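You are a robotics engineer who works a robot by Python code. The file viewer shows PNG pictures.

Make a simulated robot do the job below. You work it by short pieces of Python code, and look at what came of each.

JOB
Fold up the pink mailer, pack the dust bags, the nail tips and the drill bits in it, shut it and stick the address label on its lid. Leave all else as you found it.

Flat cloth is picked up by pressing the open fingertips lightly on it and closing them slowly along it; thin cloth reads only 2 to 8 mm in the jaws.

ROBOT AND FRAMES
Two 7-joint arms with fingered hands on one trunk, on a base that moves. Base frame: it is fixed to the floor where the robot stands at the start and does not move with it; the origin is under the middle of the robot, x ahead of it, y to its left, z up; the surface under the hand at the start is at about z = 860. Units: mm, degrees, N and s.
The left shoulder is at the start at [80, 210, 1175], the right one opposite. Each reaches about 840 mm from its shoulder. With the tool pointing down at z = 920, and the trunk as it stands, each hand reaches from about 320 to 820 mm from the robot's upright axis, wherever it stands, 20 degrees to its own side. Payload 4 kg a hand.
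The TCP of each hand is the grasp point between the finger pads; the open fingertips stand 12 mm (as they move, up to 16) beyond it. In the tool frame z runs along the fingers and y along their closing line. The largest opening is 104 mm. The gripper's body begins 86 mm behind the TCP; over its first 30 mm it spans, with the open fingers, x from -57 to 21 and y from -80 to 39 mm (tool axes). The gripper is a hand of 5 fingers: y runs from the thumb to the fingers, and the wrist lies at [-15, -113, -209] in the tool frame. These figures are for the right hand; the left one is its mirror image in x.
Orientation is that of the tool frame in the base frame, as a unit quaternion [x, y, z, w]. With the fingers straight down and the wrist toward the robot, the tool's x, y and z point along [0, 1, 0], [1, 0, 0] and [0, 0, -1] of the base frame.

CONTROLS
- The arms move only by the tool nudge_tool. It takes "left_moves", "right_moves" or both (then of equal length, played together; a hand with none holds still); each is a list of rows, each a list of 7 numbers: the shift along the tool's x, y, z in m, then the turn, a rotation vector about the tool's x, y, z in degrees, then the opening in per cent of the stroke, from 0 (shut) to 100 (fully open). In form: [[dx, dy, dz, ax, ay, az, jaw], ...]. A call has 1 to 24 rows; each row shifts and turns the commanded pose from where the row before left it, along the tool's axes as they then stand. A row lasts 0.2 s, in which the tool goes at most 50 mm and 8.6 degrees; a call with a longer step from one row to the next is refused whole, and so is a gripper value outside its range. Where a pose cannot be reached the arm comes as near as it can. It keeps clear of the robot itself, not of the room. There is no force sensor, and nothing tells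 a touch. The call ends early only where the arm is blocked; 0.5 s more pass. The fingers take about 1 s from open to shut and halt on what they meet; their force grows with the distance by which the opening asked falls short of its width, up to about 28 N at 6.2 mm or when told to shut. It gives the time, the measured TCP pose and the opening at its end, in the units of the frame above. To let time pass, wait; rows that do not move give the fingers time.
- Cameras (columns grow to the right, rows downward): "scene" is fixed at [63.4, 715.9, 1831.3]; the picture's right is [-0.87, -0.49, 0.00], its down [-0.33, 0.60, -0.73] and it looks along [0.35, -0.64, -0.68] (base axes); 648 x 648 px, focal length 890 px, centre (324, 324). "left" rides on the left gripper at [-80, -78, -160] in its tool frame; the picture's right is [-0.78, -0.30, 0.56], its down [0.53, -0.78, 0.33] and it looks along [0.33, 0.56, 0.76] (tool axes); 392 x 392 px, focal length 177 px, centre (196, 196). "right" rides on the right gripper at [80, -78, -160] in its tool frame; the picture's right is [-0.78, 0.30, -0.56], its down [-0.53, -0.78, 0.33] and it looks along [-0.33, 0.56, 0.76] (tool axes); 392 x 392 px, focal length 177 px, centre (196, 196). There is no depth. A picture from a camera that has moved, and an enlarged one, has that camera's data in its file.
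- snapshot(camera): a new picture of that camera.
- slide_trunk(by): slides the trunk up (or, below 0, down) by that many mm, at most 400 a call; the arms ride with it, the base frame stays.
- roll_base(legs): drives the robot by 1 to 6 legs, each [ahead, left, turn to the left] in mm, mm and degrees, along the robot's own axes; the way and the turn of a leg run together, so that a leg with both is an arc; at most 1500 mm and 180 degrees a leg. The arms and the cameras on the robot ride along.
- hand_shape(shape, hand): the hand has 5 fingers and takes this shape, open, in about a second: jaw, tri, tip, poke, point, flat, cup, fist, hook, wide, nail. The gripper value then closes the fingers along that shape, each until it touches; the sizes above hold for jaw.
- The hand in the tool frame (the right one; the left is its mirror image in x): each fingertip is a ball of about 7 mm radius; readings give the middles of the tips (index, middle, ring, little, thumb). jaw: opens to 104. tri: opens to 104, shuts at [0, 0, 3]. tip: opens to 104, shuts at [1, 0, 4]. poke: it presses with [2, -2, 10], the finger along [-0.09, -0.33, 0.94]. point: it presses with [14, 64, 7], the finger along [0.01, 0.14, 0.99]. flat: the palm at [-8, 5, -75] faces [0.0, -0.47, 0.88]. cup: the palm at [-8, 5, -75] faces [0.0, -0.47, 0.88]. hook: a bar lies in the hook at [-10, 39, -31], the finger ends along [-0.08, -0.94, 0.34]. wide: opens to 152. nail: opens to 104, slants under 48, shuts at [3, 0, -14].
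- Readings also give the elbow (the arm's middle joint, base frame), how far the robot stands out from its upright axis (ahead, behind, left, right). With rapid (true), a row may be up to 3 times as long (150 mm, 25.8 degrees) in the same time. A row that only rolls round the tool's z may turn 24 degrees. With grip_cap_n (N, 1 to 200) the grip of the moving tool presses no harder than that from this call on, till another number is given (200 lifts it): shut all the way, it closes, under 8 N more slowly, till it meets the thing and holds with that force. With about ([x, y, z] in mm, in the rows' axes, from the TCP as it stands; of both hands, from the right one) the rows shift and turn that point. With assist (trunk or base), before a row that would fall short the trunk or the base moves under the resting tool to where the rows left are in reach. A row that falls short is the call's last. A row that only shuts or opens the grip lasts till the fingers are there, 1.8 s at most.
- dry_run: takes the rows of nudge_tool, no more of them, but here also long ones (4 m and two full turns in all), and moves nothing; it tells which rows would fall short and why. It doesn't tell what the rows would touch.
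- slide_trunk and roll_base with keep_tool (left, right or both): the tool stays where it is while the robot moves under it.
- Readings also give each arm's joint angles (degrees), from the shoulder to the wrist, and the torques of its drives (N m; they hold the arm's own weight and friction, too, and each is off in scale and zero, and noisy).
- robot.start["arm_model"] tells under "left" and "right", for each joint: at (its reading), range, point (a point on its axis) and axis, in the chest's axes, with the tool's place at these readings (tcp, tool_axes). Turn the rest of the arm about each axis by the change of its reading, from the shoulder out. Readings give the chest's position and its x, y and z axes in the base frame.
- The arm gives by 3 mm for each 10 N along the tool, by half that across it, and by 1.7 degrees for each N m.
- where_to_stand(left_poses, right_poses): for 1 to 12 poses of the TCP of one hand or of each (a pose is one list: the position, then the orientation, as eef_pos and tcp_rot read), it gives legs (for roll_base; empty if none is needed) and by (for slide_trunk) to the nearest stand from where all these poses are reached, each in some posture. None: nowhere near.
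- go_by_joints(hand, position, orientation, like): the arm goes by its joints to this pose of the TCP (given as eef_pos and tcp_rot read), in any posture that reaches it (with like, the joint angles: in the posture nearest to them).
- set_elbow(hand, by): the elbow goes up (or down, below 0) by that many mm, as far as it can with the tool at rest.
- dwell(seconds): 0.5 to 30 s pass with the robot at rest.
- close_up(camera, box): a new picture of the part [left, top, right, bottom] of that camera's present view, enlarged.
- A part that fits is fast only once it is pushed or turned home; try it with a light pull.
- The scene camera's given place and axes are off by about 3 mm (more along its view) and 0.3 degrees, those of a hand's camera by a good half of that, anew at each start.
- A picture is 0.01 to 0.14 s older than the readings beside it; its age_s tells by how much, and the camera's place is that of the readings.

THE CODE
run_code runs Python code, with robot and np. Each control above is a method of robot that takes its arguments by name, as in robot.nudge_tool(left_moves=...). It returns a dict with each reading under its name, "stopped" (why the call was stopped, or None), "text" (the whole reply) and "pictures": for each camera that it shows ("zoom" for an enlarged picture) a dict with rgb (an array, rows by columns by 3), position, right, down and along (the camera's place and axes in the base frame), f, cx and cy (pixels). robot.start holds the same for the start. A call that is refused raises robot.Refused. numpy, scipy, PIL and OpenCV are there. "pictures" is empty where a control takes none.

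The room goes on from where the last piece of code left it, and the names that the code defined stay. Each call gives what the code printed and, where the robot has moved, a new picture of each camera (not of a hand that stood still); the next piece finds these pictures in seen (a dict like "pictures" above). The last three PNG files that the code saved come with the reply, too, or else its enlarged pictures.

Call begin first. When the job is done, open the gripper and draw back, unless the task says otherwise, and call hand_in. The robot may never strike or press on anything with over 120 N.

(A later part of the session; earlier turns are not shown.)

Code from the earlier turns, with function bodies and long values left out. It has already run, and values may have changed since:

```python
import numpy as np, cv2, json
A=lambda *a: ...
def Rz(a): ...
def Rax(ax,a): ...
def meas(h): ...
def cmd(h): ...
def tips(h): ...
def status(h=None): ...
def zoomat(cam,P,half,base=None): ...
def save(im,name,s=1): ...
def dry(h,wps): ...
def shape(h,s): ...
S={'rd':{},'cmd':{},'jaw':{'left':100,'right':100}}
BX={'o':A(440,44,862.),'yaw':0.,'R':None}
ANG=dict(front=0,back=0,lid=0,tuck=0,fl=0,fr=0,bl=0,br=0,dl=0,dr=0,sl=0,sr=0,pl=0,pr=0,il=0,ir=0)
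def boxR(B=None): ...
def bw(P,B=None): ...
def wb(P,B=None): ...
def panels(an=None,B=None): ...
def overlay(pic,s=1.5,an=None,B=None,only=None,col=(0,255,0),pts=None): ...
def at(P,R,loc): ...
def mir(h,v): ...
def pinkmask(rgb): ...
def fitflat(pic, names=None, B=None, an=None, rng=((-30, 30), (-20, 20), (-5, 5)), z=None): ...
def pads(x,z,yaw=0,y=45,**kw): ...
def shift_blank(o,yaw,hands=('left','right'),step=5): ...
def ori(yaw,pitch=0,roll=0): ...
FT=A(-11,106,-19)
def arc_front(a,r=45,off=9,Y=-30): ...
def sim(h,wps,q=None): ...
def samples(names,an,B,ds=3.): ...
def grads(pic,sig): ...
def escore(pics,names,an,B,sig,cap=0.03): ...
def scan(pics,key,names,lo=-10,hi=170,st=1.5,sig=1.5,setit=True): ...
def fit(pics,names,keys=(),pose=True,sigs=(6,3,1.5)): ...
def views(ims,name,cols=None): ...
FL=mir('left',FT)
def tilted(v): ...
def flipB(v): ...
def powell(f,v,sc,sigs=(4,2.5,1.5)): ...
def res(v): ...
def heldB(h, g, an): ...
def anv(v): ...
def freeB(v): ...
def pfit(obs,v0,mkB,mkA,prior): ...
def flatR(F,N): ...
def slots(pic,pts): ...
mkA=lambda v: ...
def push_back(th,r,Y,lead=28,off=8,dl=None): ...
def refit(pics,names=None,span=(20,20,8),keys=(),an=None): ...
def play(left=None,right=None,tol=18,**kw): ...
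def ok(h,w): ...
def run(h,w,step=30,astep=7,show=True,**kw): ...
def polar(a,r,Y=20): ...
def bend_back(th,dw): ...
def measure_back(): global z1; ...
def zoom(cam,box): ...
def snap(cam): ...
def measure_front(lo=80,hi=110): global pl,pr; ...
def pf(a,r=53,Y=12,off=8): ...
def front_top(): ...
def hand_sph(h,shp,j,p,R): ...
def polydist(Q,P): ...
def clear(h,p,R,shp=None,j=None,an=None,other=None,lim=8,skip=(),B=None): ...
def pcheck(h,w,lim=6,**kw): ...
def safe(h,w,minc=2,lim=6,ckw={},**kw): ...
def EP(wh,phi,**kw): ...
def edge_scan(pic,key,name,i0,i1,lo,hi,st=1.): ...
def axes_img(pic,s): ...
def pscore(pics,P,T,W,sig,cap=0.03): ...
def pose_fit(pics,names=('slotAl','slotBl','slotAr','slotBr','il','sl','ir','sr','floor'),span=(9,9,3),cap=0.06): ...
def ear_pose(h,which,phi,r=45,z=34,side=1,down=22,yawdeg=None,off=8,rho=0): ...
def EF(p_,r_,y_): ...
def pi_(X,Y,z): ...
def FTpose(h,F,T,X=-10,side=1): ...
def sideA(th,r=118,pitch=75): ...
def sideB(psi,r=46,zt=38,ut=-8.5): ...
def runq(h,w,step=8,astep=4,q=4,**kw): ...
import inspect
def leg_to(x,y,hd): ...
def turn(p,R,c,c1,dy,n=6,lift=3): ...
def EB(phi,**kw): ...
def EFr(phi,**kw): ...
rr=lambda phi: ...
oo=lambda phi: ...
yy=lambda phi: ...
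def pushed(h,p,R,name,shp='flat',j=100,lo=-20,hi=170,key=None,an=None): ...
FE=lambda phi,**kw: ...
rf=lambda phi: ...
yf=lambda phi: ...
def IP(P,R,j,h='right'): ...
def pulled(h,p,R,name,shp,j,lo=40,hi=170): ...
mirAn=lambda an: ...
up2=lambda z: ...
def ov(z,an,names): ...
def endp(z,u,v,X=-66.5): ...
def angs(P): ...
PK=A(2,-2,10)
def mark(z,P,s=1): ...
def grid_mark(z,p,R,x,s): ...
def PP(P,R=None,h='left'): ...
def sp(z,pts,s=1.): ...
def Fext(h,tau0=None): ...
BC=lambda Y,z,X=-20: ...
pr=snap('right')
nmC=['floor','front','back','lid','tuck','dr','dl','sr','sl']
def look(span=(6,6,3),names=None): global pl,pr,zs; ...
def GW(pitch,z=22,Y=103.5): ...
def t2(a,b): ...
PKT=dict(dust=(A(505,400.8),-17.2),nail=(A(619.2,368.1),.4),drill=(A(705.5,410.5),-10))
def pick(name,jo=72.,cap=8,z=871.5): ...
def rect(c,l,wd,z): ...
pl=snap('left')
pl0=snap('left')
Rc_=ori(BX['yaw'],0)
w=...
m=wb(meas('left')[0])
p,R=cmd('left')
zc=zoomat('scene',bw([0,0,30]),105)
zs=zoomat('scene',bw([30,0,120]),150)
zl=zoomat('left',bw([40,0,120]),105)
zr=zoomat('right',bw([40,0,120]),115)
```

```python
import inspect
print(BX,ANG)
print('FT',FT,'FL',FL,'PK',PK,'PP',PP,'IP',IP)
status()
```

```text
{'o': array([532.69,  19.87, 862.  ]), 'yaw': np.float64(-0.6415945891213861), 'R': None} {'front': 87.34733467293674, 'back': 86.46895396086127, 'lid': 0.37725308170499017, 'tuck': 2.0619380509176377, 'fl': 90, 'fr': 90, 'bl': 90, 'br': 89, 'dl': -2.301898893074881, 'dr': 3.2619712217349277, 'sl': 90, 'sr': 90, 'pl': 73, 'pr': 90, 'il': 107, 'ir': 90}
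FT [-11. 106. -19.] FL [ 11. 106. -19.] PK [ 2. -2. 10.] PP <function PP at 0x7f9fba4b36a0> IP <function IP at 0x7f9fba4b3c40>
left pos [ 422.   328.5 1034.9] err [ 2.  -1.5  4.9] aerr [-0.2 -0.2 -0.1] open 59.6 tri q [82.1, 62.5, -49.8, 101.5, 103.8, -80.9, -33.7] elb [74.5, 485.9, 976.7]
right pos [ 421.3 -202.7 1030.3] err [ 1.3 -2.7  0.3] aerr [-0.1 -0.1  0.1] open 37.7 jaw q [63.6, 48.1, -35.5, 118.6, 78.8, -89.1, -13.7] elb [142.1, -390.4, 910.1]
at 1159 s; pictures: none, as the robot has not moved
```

```python
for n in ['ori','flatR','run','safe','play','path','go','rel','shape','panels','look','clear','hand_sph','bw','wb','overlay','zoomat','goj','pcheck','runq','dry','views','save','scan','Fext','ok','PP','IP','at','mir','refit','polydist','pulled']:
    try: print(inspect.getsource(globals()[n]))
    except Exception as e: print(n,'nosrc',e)
look()
print(BX,ANG)
```

```text
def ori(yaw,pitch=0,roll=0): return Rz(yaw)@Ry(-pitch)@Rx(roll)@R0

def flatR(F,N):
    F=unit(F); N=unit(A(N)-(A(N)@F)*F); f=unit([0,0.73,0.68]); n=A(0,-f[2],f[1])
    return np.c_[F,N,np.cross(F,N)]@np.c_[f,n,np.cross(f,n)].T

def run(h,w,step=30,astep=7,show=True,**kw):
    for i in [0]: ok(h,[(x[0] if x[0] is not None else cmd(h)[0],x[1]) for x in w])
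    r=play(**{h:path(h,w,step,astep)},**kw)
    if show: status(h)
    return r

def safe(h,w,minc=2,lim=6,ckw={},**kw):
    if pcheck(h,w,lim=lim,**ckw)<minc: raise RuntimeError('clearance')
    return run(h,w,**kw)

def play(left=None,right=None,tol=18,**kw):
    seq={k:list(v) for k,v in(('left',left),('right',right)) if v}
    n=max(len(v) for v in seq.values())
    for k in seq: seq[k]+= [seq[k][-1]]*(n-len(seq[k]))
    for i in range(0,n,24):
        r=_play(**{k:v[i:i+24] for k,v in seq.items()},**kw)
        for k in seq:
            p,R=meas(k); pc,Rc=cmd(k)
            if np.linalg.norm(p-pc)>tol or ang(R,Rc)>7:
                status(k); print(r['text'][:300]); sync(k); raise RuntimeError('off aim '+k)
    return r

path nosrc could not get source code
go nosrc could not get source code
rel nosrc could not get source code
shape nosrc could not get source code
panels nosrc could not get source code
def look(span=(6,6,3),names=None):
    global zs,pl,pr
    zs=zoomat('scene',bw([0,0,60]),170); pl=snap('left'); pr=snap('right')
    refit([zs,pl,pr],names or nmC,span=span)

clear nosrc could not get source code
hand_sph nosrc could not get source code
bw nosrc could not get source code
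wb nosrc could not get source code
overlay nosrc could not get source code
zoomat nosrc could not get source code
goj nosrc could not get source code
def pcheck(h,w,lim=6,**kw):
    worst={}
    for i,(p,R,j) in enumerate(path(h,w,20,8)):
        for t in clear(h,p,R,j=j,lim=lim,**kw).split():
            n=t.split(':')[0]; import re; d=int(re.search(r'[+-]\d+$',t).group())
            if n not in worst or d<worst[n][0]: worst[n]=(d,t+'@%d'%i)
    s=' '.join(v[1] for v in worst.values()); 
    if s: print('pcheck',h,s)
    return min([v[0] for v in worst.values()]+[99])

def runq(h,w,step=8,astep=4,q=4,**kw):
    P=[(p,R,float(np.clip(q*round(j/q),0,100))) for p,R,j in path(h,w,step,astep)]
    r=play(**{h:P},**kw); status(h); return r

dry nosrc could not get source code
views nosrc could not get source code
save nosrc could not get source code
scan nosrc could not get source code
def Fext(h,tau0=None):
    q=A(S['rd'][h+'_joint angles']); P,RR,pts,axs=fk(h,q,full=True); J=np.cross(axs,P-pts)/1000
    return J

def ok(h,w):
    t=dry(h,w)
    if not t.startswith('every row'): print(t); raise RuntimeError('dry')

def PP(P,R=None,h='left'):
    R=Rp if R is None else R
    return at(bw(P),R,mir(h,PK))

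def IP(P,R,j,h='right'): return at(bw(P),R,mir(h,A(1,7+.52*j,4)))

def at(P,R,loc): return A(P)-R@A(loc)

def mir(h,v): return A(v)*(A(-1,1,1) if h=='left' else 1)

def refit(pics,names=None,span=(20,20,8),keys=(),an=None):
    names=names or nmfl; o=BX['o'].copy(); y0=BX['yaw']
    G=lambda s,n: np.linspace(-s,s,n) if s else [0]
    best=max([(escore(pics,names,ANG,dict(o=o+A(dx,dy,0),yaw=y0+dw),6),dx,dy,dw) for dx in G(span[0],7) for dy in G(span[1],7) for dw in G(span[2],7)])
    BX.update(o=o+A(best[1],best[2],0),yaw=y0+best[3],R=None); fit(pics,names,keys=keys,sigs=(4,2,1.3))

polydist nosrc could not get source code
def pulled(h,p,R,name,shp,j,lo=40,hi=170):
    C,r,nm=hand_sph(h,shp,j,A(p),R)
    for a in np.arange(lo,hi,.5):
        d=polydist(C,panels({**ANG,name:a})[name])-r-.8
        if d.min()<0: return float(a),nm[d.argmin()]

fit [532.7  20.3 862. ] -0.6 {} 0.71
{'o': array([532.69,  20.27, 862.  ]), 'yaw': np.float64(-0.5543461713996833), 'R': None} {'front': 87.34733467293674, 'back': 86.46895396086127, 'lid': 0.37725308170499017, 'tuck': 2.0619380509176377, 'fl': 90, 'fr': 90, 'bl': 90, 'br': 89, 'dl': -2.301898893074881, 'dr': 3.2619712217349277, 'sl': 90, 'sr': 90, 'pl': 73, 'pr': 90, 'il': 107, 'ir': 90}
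at 1159 s; pictures: 1405_zoom.png
```

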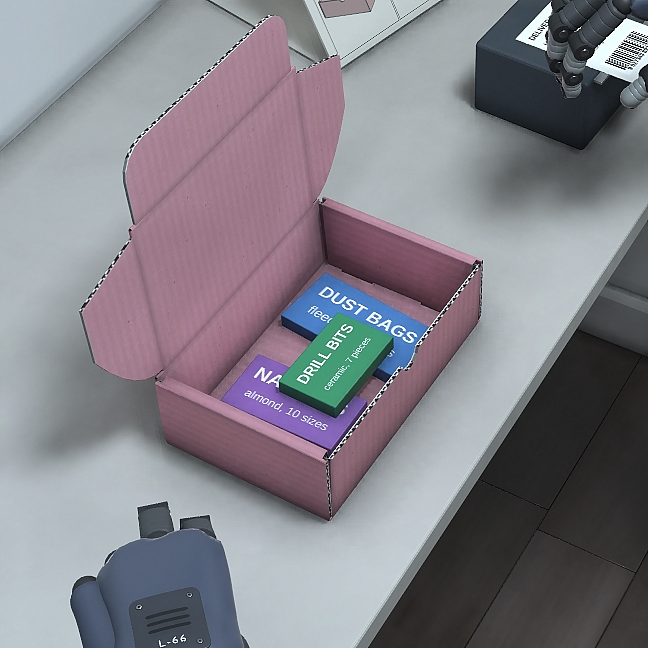

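```python
np.set_printoptions(precision=1,suppress=True,linewidth=160)
P=panels()
for k,v in P.items():
    if k in('lid','tuck','dl','dr','back','front'): print(k,np.round([wb(x) for x in v],0).tolist())
print(nmC)
for shp in ['flat','jaw','tip','tri','poke','hook','cup','nail','wide']:
    try:
        C,r,nm=hand_sph('right',shp,100,A(0,0,0),np.eye(3))
        print(shp,len(C))
        if shp=='flat':
            for c,rr,n in zip(C,r,nm): print('  ',n,np.round(c),rr)
    except Exception as e: print(shp,'ERR',e)
ps=snap('scene')
save(ps['rgb'],'s.png',1.5)
views([pl['rgb'],pr['rgb']],'h.png')
print(S.keys(), S['rd'].keys())
```

```text
front [[-70.0, -106.0, 0.0], [-73.0, -106.0, 64.0], [-73.0, -10.0, 64.0], [-72.0, -0.0, 54.0], [-73.0, 10.0, 64.0], [-73.0, 106.0, 64.0], [-70.0, 106.0, 0.0]]
back [[70.0, -106.0, 0.0], [74.0, -106.0, 65.0], [74.0, 106.0, 65.0], [70.0, 106.0, 0.0]]
lid [[74.0, -98.0, 65.0], [81.0, -98.0, 200.0], [81.0, 98.0, 200.0], [74.0, 98.0, 65.0]]
tuck [[81.0, -93.0, 200.0], [82.0, -93.0, 239.0], [82.0, -87.0, 253.0], [83.0, -73.0, 259.0], [83.0, 73.0, 259.0], [82.0, 87.0, 253.0], [82.0, 93.0, 239.0], [81.0, 93.0, 200.0]]
dl [[74.0, 98.0, 68.0], [75.0, 110.0, 71.0], [76.0, 124.0, 80.0], [78.0, 141.0, 100.0], [79.0, 154.0, 124.0], [82.0, 154.0, 174.0], [81.0, 98.0, 194.0]]
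dr [[74.0, -98.0, 68.0], [74.0, -110.0, 71.0], [73.0, -124.0, 80.0], [73.0, -141.0, 100.0], [74.0, -154.0, 124.0], [77.0, -154.0, 174.0], [81.0, -98.0, 194.0]]
['floor', 'front', 'back', 'lid', 'tuck', 'dr', 'dl', 'sr', 'sl']
flat 93
   idx1 [ 12.  36. -80.] 10.5
   idx1 [ 12.  44. -73.] 10.125
   idx1 [ 12.  52. -66.] 9.75
   idx1 [ 12.  59. -58.] 9.375
   idx1 [ 12.  67. -51.] 9.0
   idx2 [ 12.  67. -51.] 9.0
   idx2 [ 12.  76. -42.] 8.75
   idx2 [ 12.  84. -32.] 8.5
   idxtip [ 12.  84. -32.] 8.5
   idxtip [ 12.  88. -26.] 8.0
   idxtip [ 12.  93. -21.] 7.5
   palm [ 12.  28. -84.] 13.0
   palm [ 11.  17. -89.] 13.666666666666666
   palm [  9.   6. -95.] 14.333333333333334
   palm [   8.   -5. -100.] 15.0
   palm [   6.  -16. -105.] 15.666666666666666
   palm [   5.  -27. -111.] 16.333333333333332
   palm [   3.  -38. -116.] 17.0
   mid1 [ -9.  38. -80.] 10.5
   mid1 [ -9.  47. -72.] 10.125
   mid1 [-10.  56. -65.] 9.75
   mid1 [-10.  66. -58.] 9.375
   mid1 [-10.  75. -50.] 9.0
   mid2 [-10.  75. -50.] 9.0
   mid2 [-10.  86. -40.] 8.75
   mid2 [-11.  96. -30.] 8.5
   midtip [-11.  96. -30.] 8.5
   midtip [-11. 101. -24.] 8.0
   midtip [-11. 106. -19.] 7.5
   palm [ -9.  30. -84.] 13.0
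   palm [ -9.  19. -89.] 13.666666666666666
   palm [-10.   7. -95.] 14.333333333333334
   palm [ -10.   -4. -100.] 15.0
   palm [ -11.  -15. -105.] 15.666666666666666
   palm [ -11.  -27. -111.] 16.333333333333332
   palm [ -11.  -38. -116.] 17.0
   ring1 [-28.  34. -81.] 10.5
   ring1 [-28.  42. -74.] 10.125
   ring1 [-29.  51. -66.] 9.75
   ring1 [-30.  60. -59.] 9.375
   ring1 [-30.  68. -52.] 9.0
   ring2 [-30.  68. -52.] 9.0
   ring2 [-31.  78. -43.] 8.75
   ring2 [-32.  87. -34.] 8.5
   ringtip [-32.  87. -34.] 8.5
   ringtip [-32.  92. -29.] 8.0
   ringtip [-32.  98. -24.] 7.5
   palm [-28.  26. -85.] 13.0
   palm [-27.  15. -90.] 13.666666666666666
   palm [-27.   5. -95.] 14.333333333333334
   palm [ -26.   -6. -100.] 15.0
   palm [ -26.  -17. -106.] 15.666666666666666
   palm [ -25.  -27. -111.] 16.333333333333332
   palm [ -25.  -38. -116.] 17.0
   lit1 [-46.  27. -84.] 10.5
   lit1 [-47.  33. -78.] 10.125
   lit1 [-48.  40. -71.] 9.75
   lit1 [-49.  46. -64.] 9.375
   lit1 [-50.  52. -58.] 9.0
   lit2 [-50.  52. -58.] 9.0
   lit2 [-52.  59. -51.] 8.75
   lit2 [-53.  66. -44.] 8.5
   littip [-53.  66. -44.] 8.5
   littip [-54.  70. -39.] 8.0
   littip [-54.  75. -34.] 7.5
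   palm [-46.  19. -88.] 13.0
   palm [-45.  10. -93.] 13.666666666666666
   palm [-43.   0. -97.] 14.333333333333334
   palm [ -42.  -10. -102.] 15.0
   palm [ -40.  -19. -107.] 15.666666666666666
   palm [ -39.  -28. -111.] 16.333333333333332
   palm [ -37.  -38. -116.] 17.0
   th1 [   3.  -27. -100.] 15.0
   th1 [  8. -18. -92.] 14.25
   th1 [ 14. -10. -83.] 13.5
   th1 [ 20.  -2. -74.] 12.75
   th1 [ 25.   7. -66.] 12.0
   th2 [ 25.   7. -66.] 10.0
   th2 [ 28.  18. -63.] 9.666666666666666
   th2 [ 32.  28. -60.] 9.333333333333334
   th2 [ 35.  39. -57.] 9.0
   thtip [ 35.  39. -57.] 9.0
   thtip [ 38.  48. -52.] 8.25
   thtip [ 41.  56. -46.] 7.5
   wrist [ -15.  -70. -152.] 40.0
   wrist [ -15.  -84. -171.] 44.0
   wrist [ -15.  -99. -190.] 48.0
   wrist [ -15. -113. -209.] 52.0
   cam [  80.  -82. -166.] 25.0
   cam [  75.  -86. -170.] 10.0
   cam [  53.  -88. -173.] 10.0
   cam [  32.  -90. -177.] 10.0
   cam [  10.  -92. -180.] 10.0
jaw 93
tip 93
tri 93
poke 93
hook ERR 'hook'
cup ERR 'cup'
nail 93
wide 93
dict_keys(['rd', 'cmd', 'jaw', 'last']) dict_keys(['stopped', 'clock', 'left_eef_pos', 'left_tcp_rot', 'left_opening', 'left_shape', 'left_fingertips', 'left_joint angles', 'left_joint torques', 'left_elbow', 'right_eef_pos', 'right_tcp_rot', 'right_opening', 'right_shape', 'right_fingertips', 'right_joint angles', 'right_joint torques', 'right_elbow', 'trunk travel left (down, up)', 'robot x, y, heading', 'stands out', 'chest position', 'chest axes', 'arm_model', "left joints allow a turn about the tool's z of", 'left hand out of reach, approached as far as the arm can', "right joints allow a turn about the tool's z of", 'cut short'])
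at 1159 s; pictures: s.png, h.png
```

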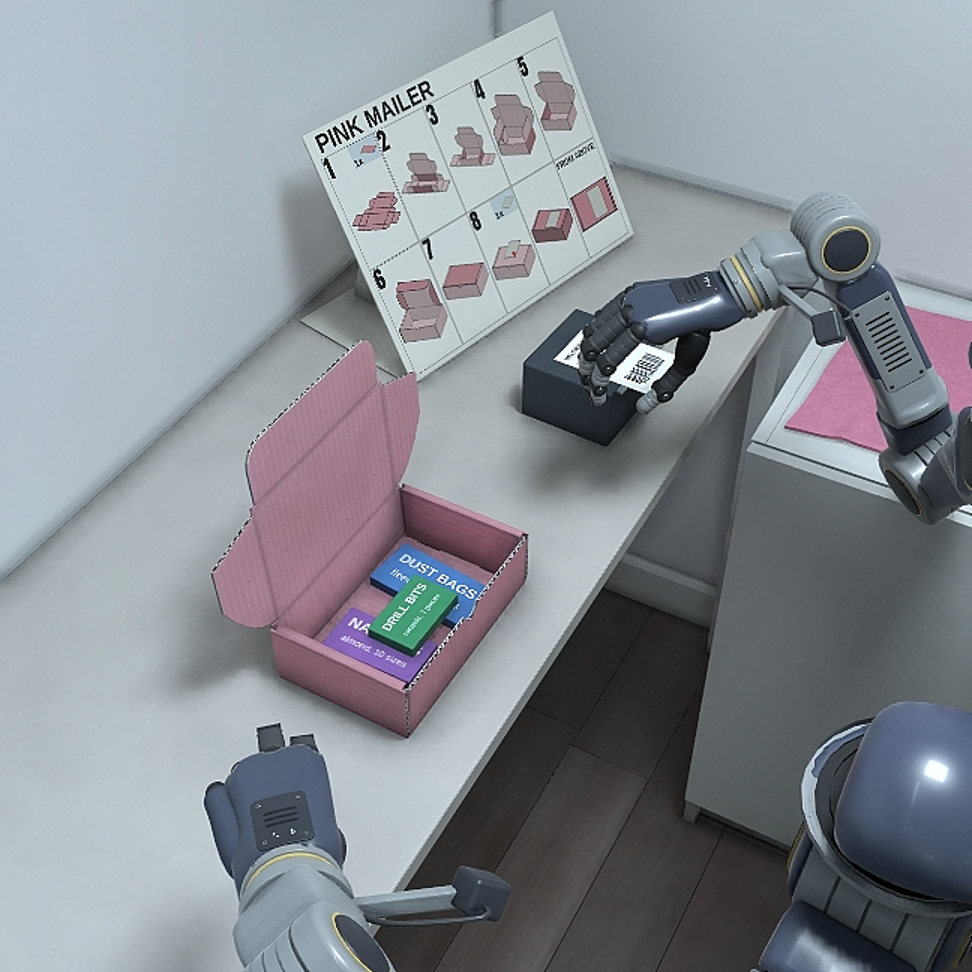

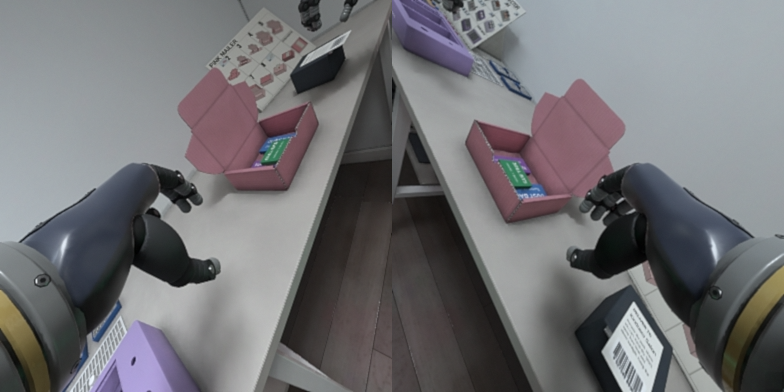

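```python
z=zoom('scene',[235,110,425,260])
z2=zoom('scene',[300,20,420,140])
save(z['rgb'],'b1.png',1.6); save(z2['rgb'],'b2.png',1.2)
```

```text
at 1159 s; pictures: b1.png, b2.png
```

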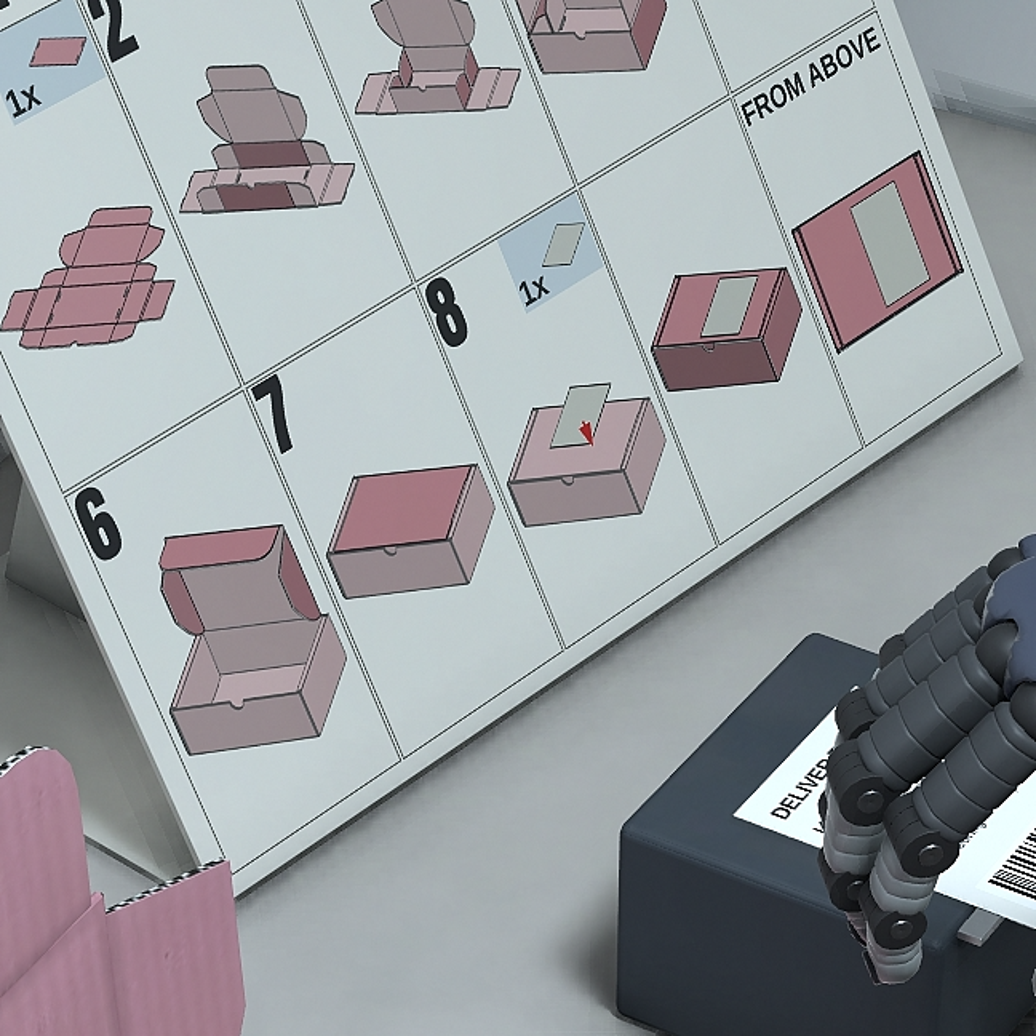

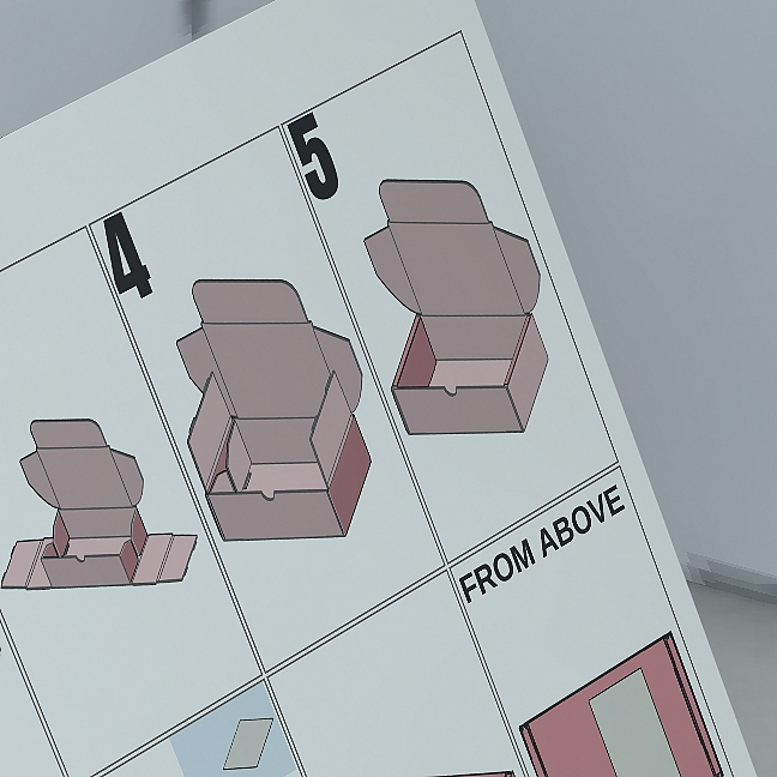

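```python
z=zoom('scene',[345,125,420,200])
save(z['rgb'],'b1.png',1.6)
print(z['rgb'].shape)
```

```text
(648, 648, 3)
at 1159 s; pictures: b1.png
```

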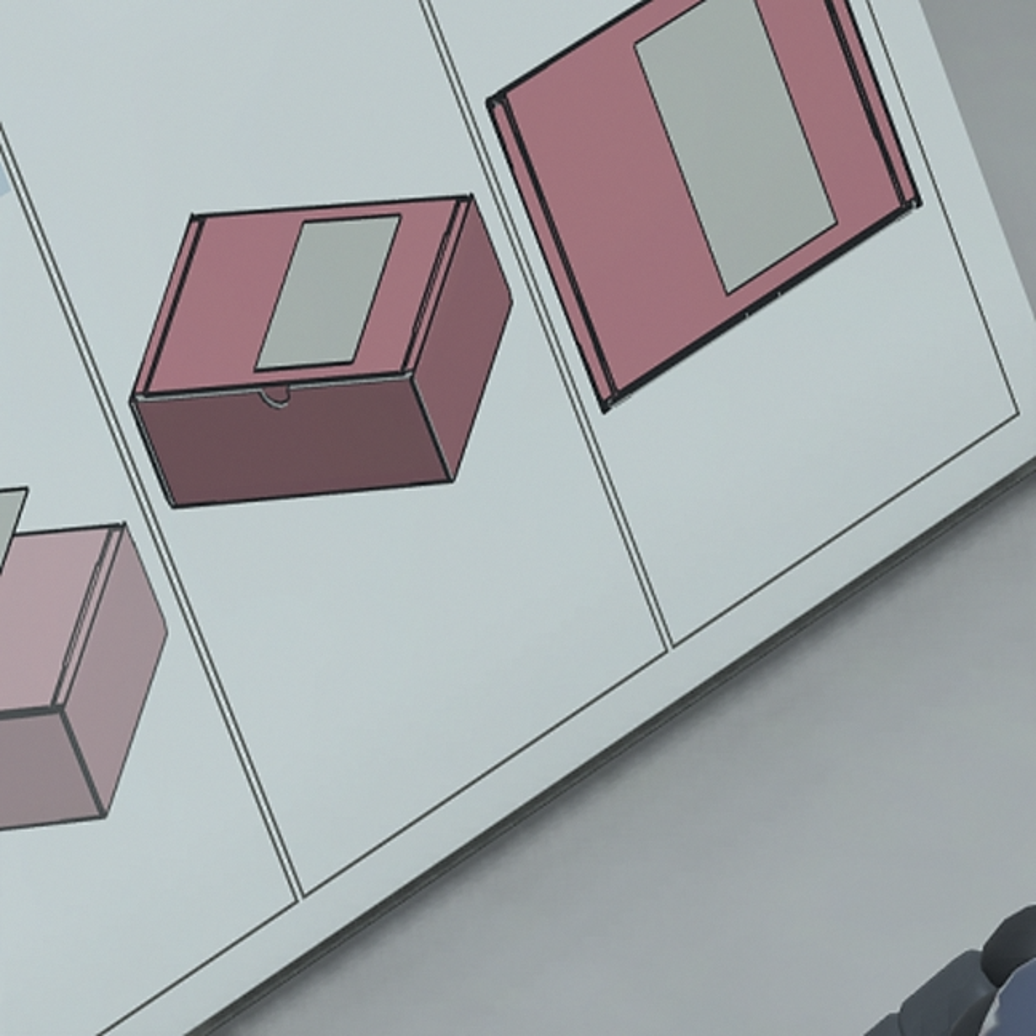

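```python
z=zoom('scene',[368,106,424,162])
save(z['rgb'],'b1.png',1.5)
zb=z
```

```text
at 1159 s; pictures: b1.png
```

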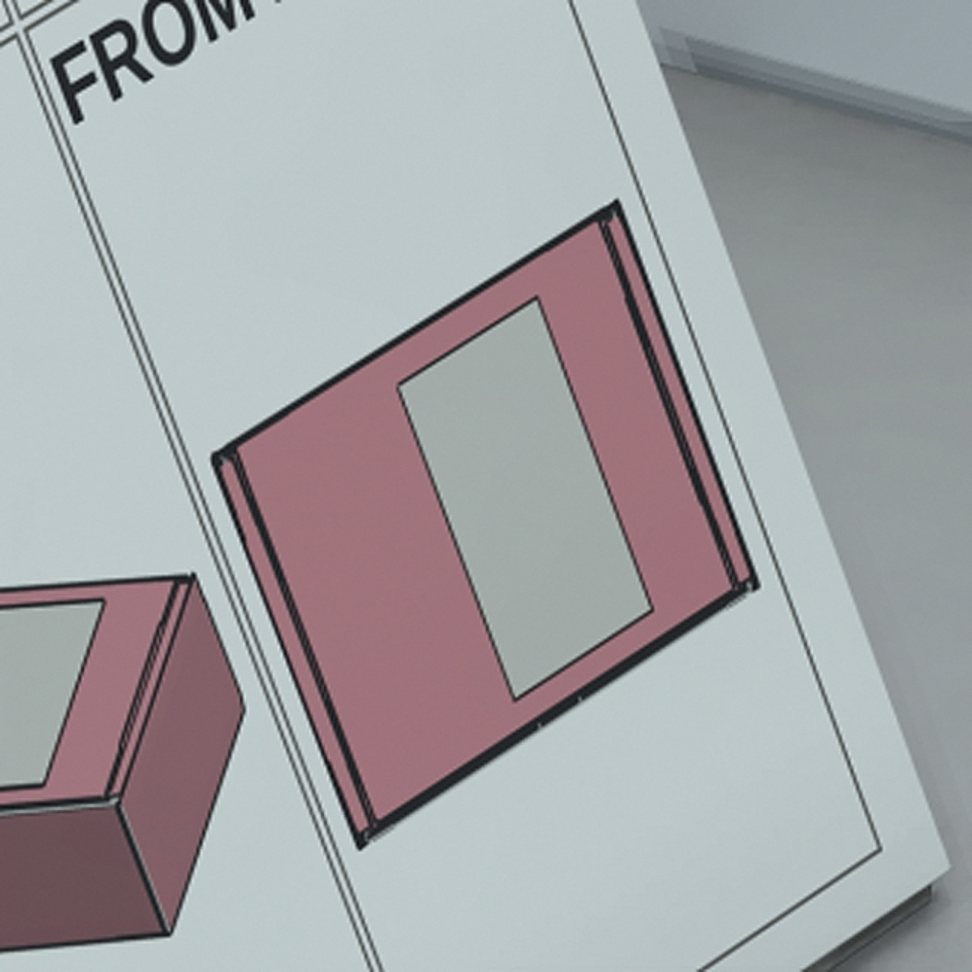

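```python
import cv2
src=np.float32([[212,457],[619,201],[759,586],[360,849]])
dst=np.float32([[72,109],[72,-109],[-72,-109],[-72,109]])
H=cv2.getPerspectiveTransform(src,dst)
L=cv2.perspectiveTransform(np.float32([[[398,386],[538,297],[653,609],[515,701]]]),H)[0]
print(L,L.mean(0))
LABEL_XY=L.mean(0)
```

```text
[[ 58.3  18.1]
 [ 58.5 -57.4]
 [-57.8 -57.7]
 [-58.2  18.2]] [  0.2 -19.7]
at 1159 s; pictures: none, as the robot has not moved
```

```python
rad=np.radians
def dirv(a): return A(-np.sin(rad(a)),0,np.cos(rad(a)))
HL=A(74,0,65.)
def Cpt(th): return HL+135*dirv(th)
def Ept(th,ph,r=59): return Cpt(th)+r*dirv(th+ph)
def flat_at(h,Pb,slope,back=20,yaw=0):
    # underside of the middle finger, 'back' mm behind its tip, at box point Pb
    N=A(-np.sin(rad(slope)),0,-np.cos(rad(slope))); F0=A(np.cos(rad(slope)),0,-np.sin(rad(slope)))
    F=Rax(-N,yaw)@F0
    Rb=Rz(BX['yaw']); R=flatR(Rb@F,Rb@N)
    tip=A(Pb)+back*F-8.3*N
    return at(bw(tip),R,mir(h,FT)),R
print(S['rd']['trunk travel left (down, up)'],S['rd']['chest position'],S['rd']['robot x, y, heading'])
for yaw in [0,15,30]:
  for P_,sl in [(Ept(-3,2)+A(10,0,15),20),(Ept(4,4),20),(Ept(5,45),8),(Ept(6,90),5)]:
    p,R=flat_at('right',P_,sl,yaw=yaw)
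    print(yaw,np.round(p),dry('right',[(p,R)])[:200])
```

```text
[-498.0, 342.0] [-21.7, 17.1, 1123.5] [-22.4, 18.1, 0.6]
0 [ 556.   31. 1078.] every row is in reach
right fingertips at the last pose, as now bent (base frame): [[583.0, 36.0, 1085.0], [583.0, 19.0, 1085.0], [582.0, 3.0, 1088.0], [579.0, -13.0, 1101.0], [534.0, 30.0, 1065.0]]
0 [ 521.   31. 1062.] every row is in reach
right fingertips at the last pose, as now bent (base frame): [[548.0, 36.0, 1069.0], [547.0, 19.0, 1069.0], [546.0, 3.0, 1072.0], [544.0, -13.0, 1085.0], [498.0, 31.0, 1049.0]]
0 [ 495.   32. 1029.] every row is in reach
right fingertips at the last pose, as now bent (base frame): [[520.0, 37.0, 1041.0], [520.0, 20.0, 1041.0], [518.0, 4.0, 1043.0], [513.0, -12.0, 1055.0], [476.0, 31.0, 1011.0]]
0 [483.  32. 981.] every row is in reach
right fingertips at the last pose, as now bent (base frame): [[507.0, 37.0, 995.0], [507.0, 20.0, 995.0], [505.0, 4.0, 997.0], [499.0, -12.0, 1009.0], [465.0, 31.0, 963.0]]
15 [ 555.   19. 1078.] every row is in reach
right fingertips at the last pose, as now bent (base frame): [[580.0, 30.0, 1086.0], [584.0, 13.0, 1085.0], [586.0, -3.0, 1086.0], [588.0, -20.0, 1098.0], [533.0, 14.0, 1065.0]]
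15 [ 519.   19. 1063.] every row is in reach
right fingertips at the last pose, as now bent (base frame): [[544.0, 30.0, 1070.0], [548.0, 13.0, 1069.0], [551.0, -3.0, 1070.0], [552.0, -20.0, 1082.0], [498.0, 14.0, 1050.0]]
15 [ 493.   20. 1029.] every row is in reach
right fingertips at the last pose, as now bent (base frame): [[516.0, 30.0, 1041.0], [520.0, 14.0, 1040.0], [523.0, -2.0, 1042.0], [522.0, -20.0, 1054.0], [475.0, 15.0, 1011.0]]
15 [481.  20. 982.] every row is in reach
right fingertips at the last pose, as now bent (base frame): [[504.0, 30.0, 995.0], [508.0, 14.0, 995.0], [510.0, -2.0, 997.0], [509.0, -19.0, 1008.0], [464.0, 15.0, 963.0]]
30 [ 557.    7. 1078.] every row is in reach
right fingertips at the last pose, as now bent (base frame): [[578.0, 22.0, 1087.0], [586.0, 8.0, 1084.0], [592.0, -7.0, 1084.0], [598.0, -25.0, 1094.0], [536.0, -2.0, 1064.0]]
30 [ 521.    8. 1062.] every row is in reach
right fingertips at the last pose, as now bent (base frame): [[542.0, 23.0, 1071.0], [550.0, 8.0, 1068.0], [557.0, -7.0, 1068.0], [563.0, -24.0, 1078.0], [501.0, -2.0, 1048.0]]
30 [ 495.    8. 1028.] every row is in reach
right fingertips at the last pose, as now bent (base frame): [[514.0, 23.0, 1041.0], [523.0, 8.0, 1040.0], [529.0, -7.0, 1041.0], [533.0, -24.0, 1053.0], [478.0, -2.0, 1011.0]]
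30 [483.   8. 981.] every row is in reach
right fingertips at the last pose, as now bent (base frame): [[502.0, 23.0, 995.0], [510.0, 8.0, 994.0], [516.0, -7.0, 996.0], [519.0, -24.0, 1007.0], [467.0, -1.0, 963.0]]
at 1159 s; pictures: scene
```

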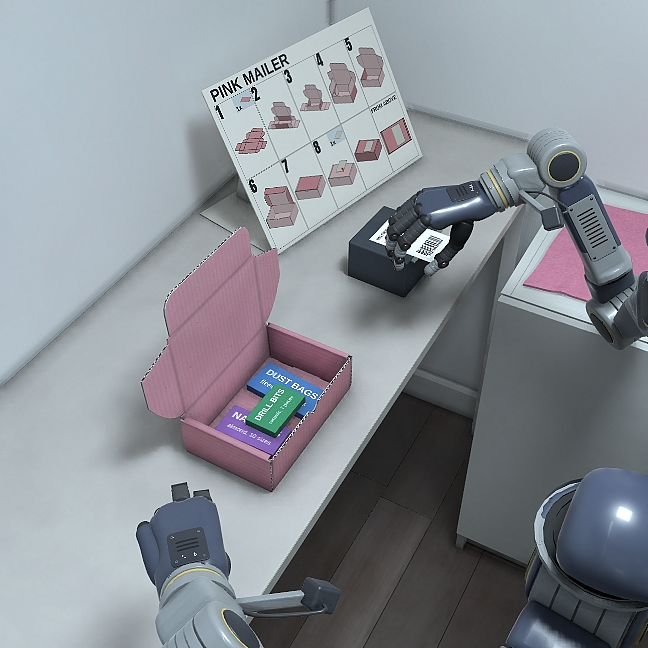

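```python
shape('right','flat')
p0,R0_=flat_at('right',Ept(-3,2)+A(8,0,12),20)
w=[(p0+A(-90,-110,15),R0_,100),(p0+A(-20,0,15),R0_,100),(p0,R0_,100)]
safe('right',w)
print(tips('right'))
print([np.round(wb(t)) for t in S['rd']['right_fingertips']])
zs=zoomat('scene',bw([40,0,160]),150); pl=snap('left'); pr=snap('right')
views([overlay(zs,1.3),overlay(pl,2.1)],'a.png')
```

```text
right pos [ 555.4   28.3 1075.3] err [ 1.1 -2.8  0.4] aerr [-0.3 -0.   0.2] open 0.0 flat q [9.4, 86.4, -65.0, 92.8, 27.3, -96.5, 64.6] elb [347.8, -256.2, 1095.2]
[[ 634.    39.9 1135.4]
 [ 645.4   17.1 1134.1]
 [ 634.9   -5.6 1135.6]
 [ 610.9  -27.1 1138.1]
 [ 590.3   68.3 1141. ]]
[array([-521.,   70., -887.]), array([-544.,   80., -881.]), array([-567.,   71., -886.]), array([-589.,   50., -898.]), array([-493.,   33., -909.])]
at 1164 s; pictures: scene, right, a.png
```

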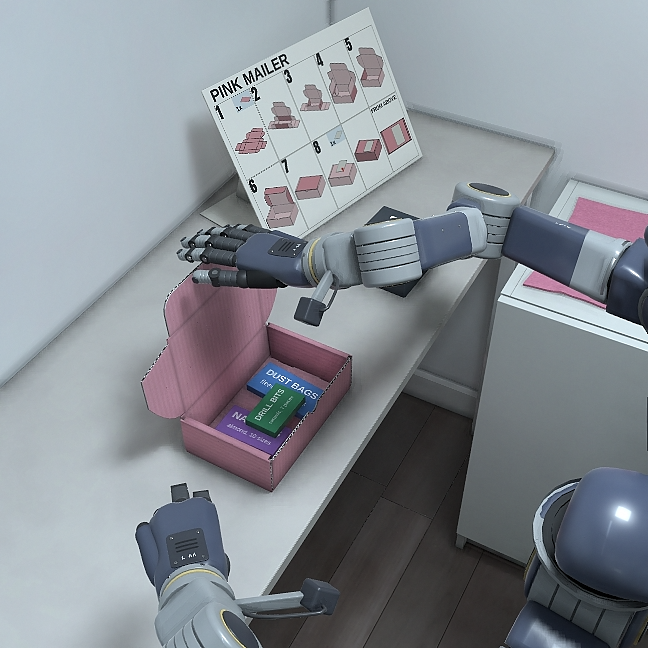

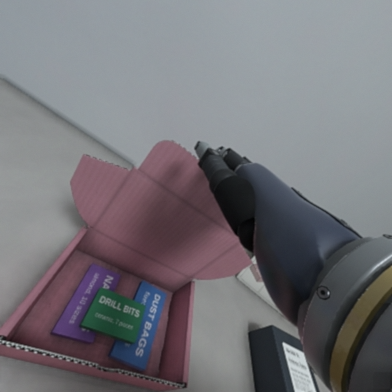

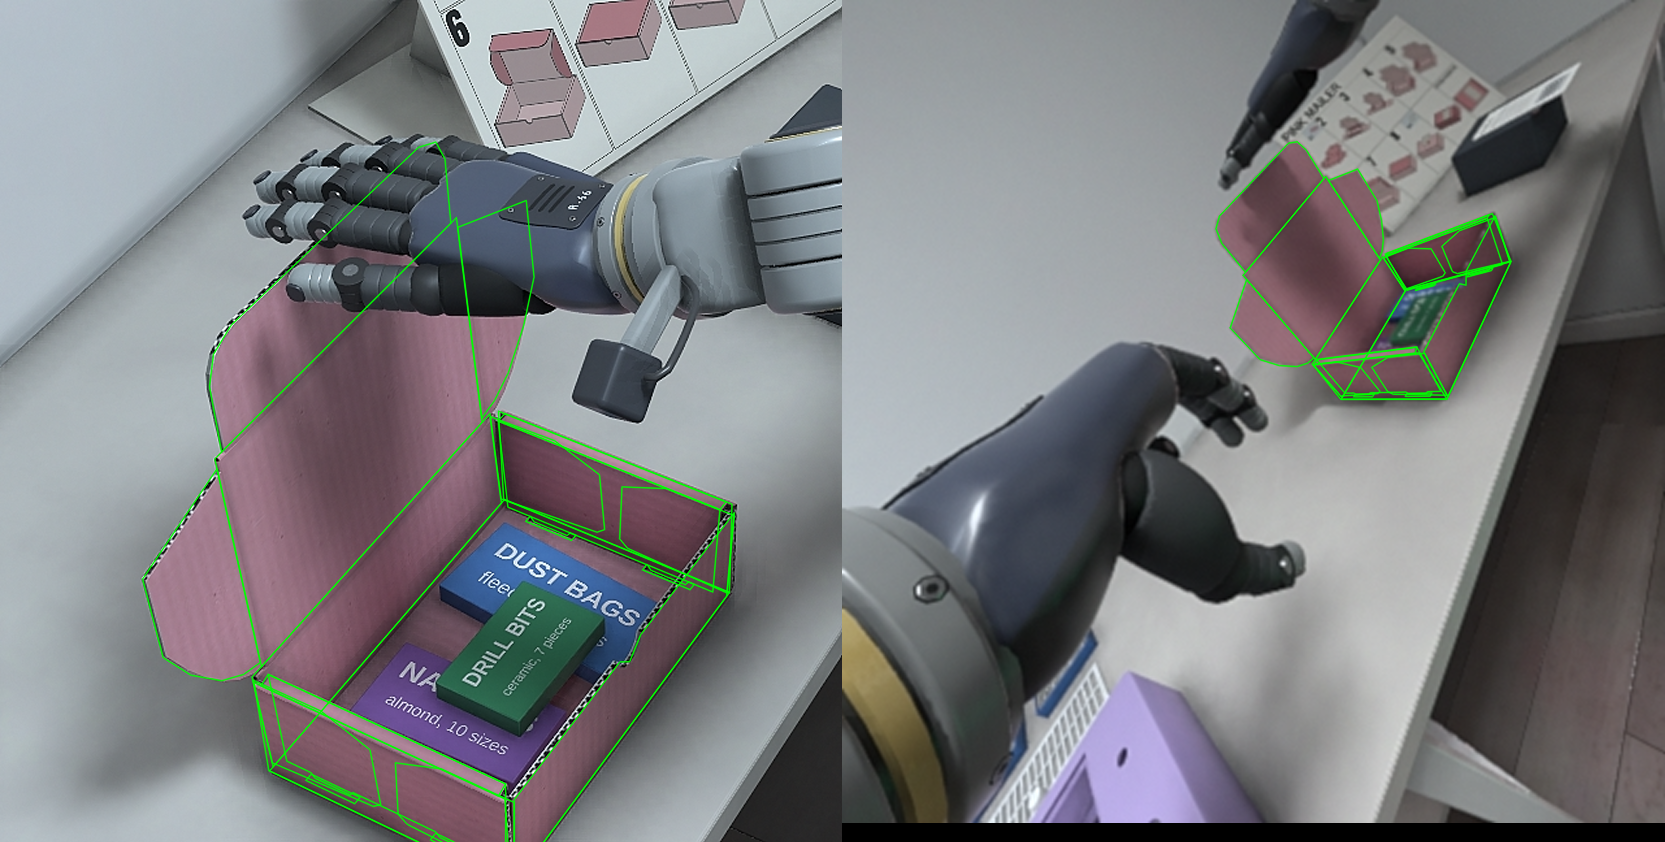

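```python
print([ (j['range']) for j in robot.start['arm_model']['right']['joints']] if 'joints' in robot.start['arm_model']['right'] else robot.start['arm_model']['right'].keys())
Rv=ori(-75,45); pv=A(520,290,1020)
print('cam',pv+Rv@A(-80,-78,-160),Rv@A(.33,.56,.76))
safe('left',[(pv,Rv)])
w=[flat_at('right',Ept(-3,2)+A(10,0,0),20)]
run('right',w,step=6)
w=[flat_at('right',Ept(4,4)+A(0,0,-1),20)]
run('right',w,step=5)
def see(P=(40,0,150),half=150,keys=None,names=None):
    global zs,pl,pr
    zs=zoomat('scene',bw(list(P)),half); pl=snap('left'); pr=snap('right')
    if keys is not None: fit([zs,pl,pr],names or nmC,keys=keys)
    views([overlay(zs,1.2),overlay(pl,2)],'a.png')
ANG['lid']=7;ANG['tuck']=4
see(keys=('lid','tuck'))
```

```text
dict_keys(['at', 'range', 'point', 'axis', 'slides', 'tcp', 'tool_axes'])
cam [ 399.2  431.9 1078. ] [ 0.6 -0.8 -0.1]
left pos [ 522.7  290.3 1024.6] err [2.7 0.3 4.6] aerr [-0.2 -0.1  0.2] open 59.6 tri q [52.8, 65.0, -43.5, 56.7, 123.9, -93.3, -71.9] elb [203.9, 447.7, 983.3]
right pos [ 557.9   28.4 1063.3] err [ 1.6 -2.6  0.4] aerr [-0.1  0.   0. ] open 0.0 flat q [9.7, 84.9, -66.0, 93.2, 26.1, -95.8, 65.2] elb [349.9, -263.1, 1090.2]
right pos [ 522.8   30.5 1061. ] err [ 2.2 -0.9 -0.2] aerr [-0.2 -0.3  0.1] open 96.3 flat q [9.6, 83.8, -66.8, 100.3, 25.2, -101.4, 68.7] elb [349.1, -257.4, 1087.6]
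fit [531.   19.6 862. ] -0.7 {'lid': 8.1, 'tuck': 2.6} 0.65
at 1169 s; pictures: scene, right, left, a.png
```

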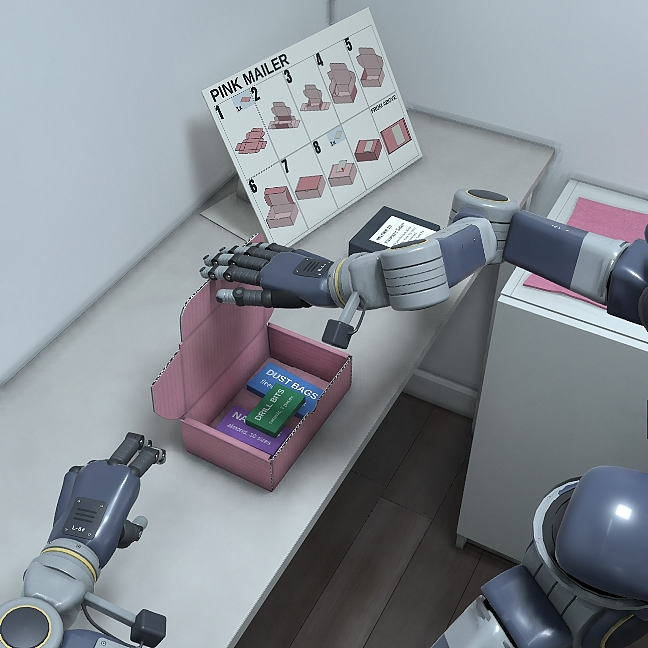

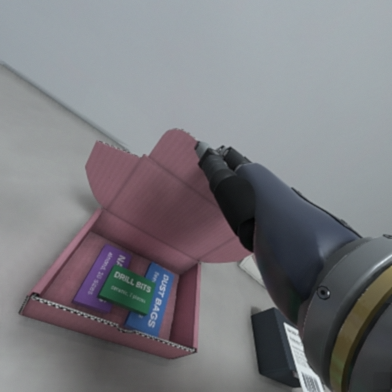

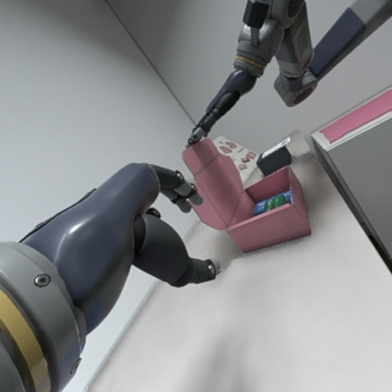

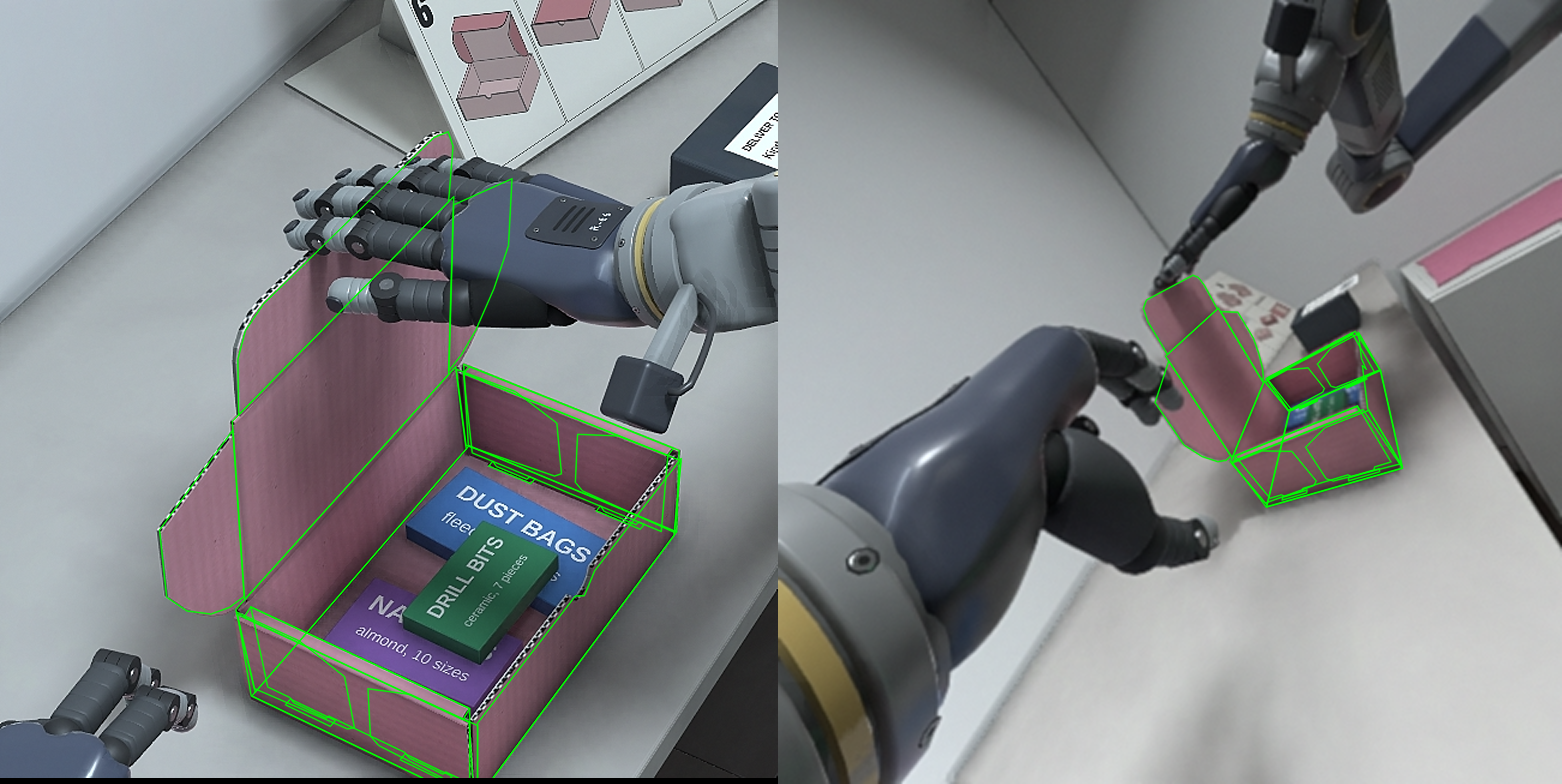

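```python
print(robot.start['arm_model']['right']['range'])
def slope_of(ph): return float(np.interp(ph,[4,15,50,95],[20,20,10,6]))
def tk(ph,th=5): return flat_at('right',Ept(th,ph)+A(0,0,-1),slope_of(ph))
wall=[tk(ph) for ph in range(10,96,5)]
print(dry('right',wall)[:100])
run('right',[tk(ph) for ph in range(10,46,5)],step=5,astep=2)
ANG['lid']=8;ANG['tuck']=45
print(tips('right'),[np.round(t) for t in S['rd']['right_fingertips']])
see(keys=('lid','tuck'))
```

```text
[[-107.0, 107.0], [-66.0, 124.0], [-147.0, 147.0], [2.0, 147.0], [-164.0, 164.0], [-115.0, 115.0], [-172.0, 172.0]]
every row is in reach
right fingertips at the last pose, as now bent (base frame): [[546.0, 41.0, 10
right pos [ 489.3   30.3 1037.7] err [ 0.2 -0.8  6.8] aerr [ 0.  -1.9  0.2] open 0.0 flat q [10.8, 80.6, -77.0, 111.4, 12.5, -104.2, 78.5] elb [343.7, -265.5, 1070.4]
[[ 555.7   41.6 1113. ]
 [ 566.7   19.5 1112.5]
 [ 557.2   -3.  1111.1]
 [ 532.5  -25.4 1109.3]
 [ 511.7   69.9 1108.8]] [array([ 12.,  97., -26.]), array([-10., 106., -20.]), array([-33.,  97., -24.]), array([-55.,  76., -36.]), array([ 40.,  58., -47.])]
fit [531.1  19.4 862. ] -0.6 {'lid': 22.7, 'tuck': 14.2} 0.64
at 1173 s; pictures: scene, right, a.png
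```

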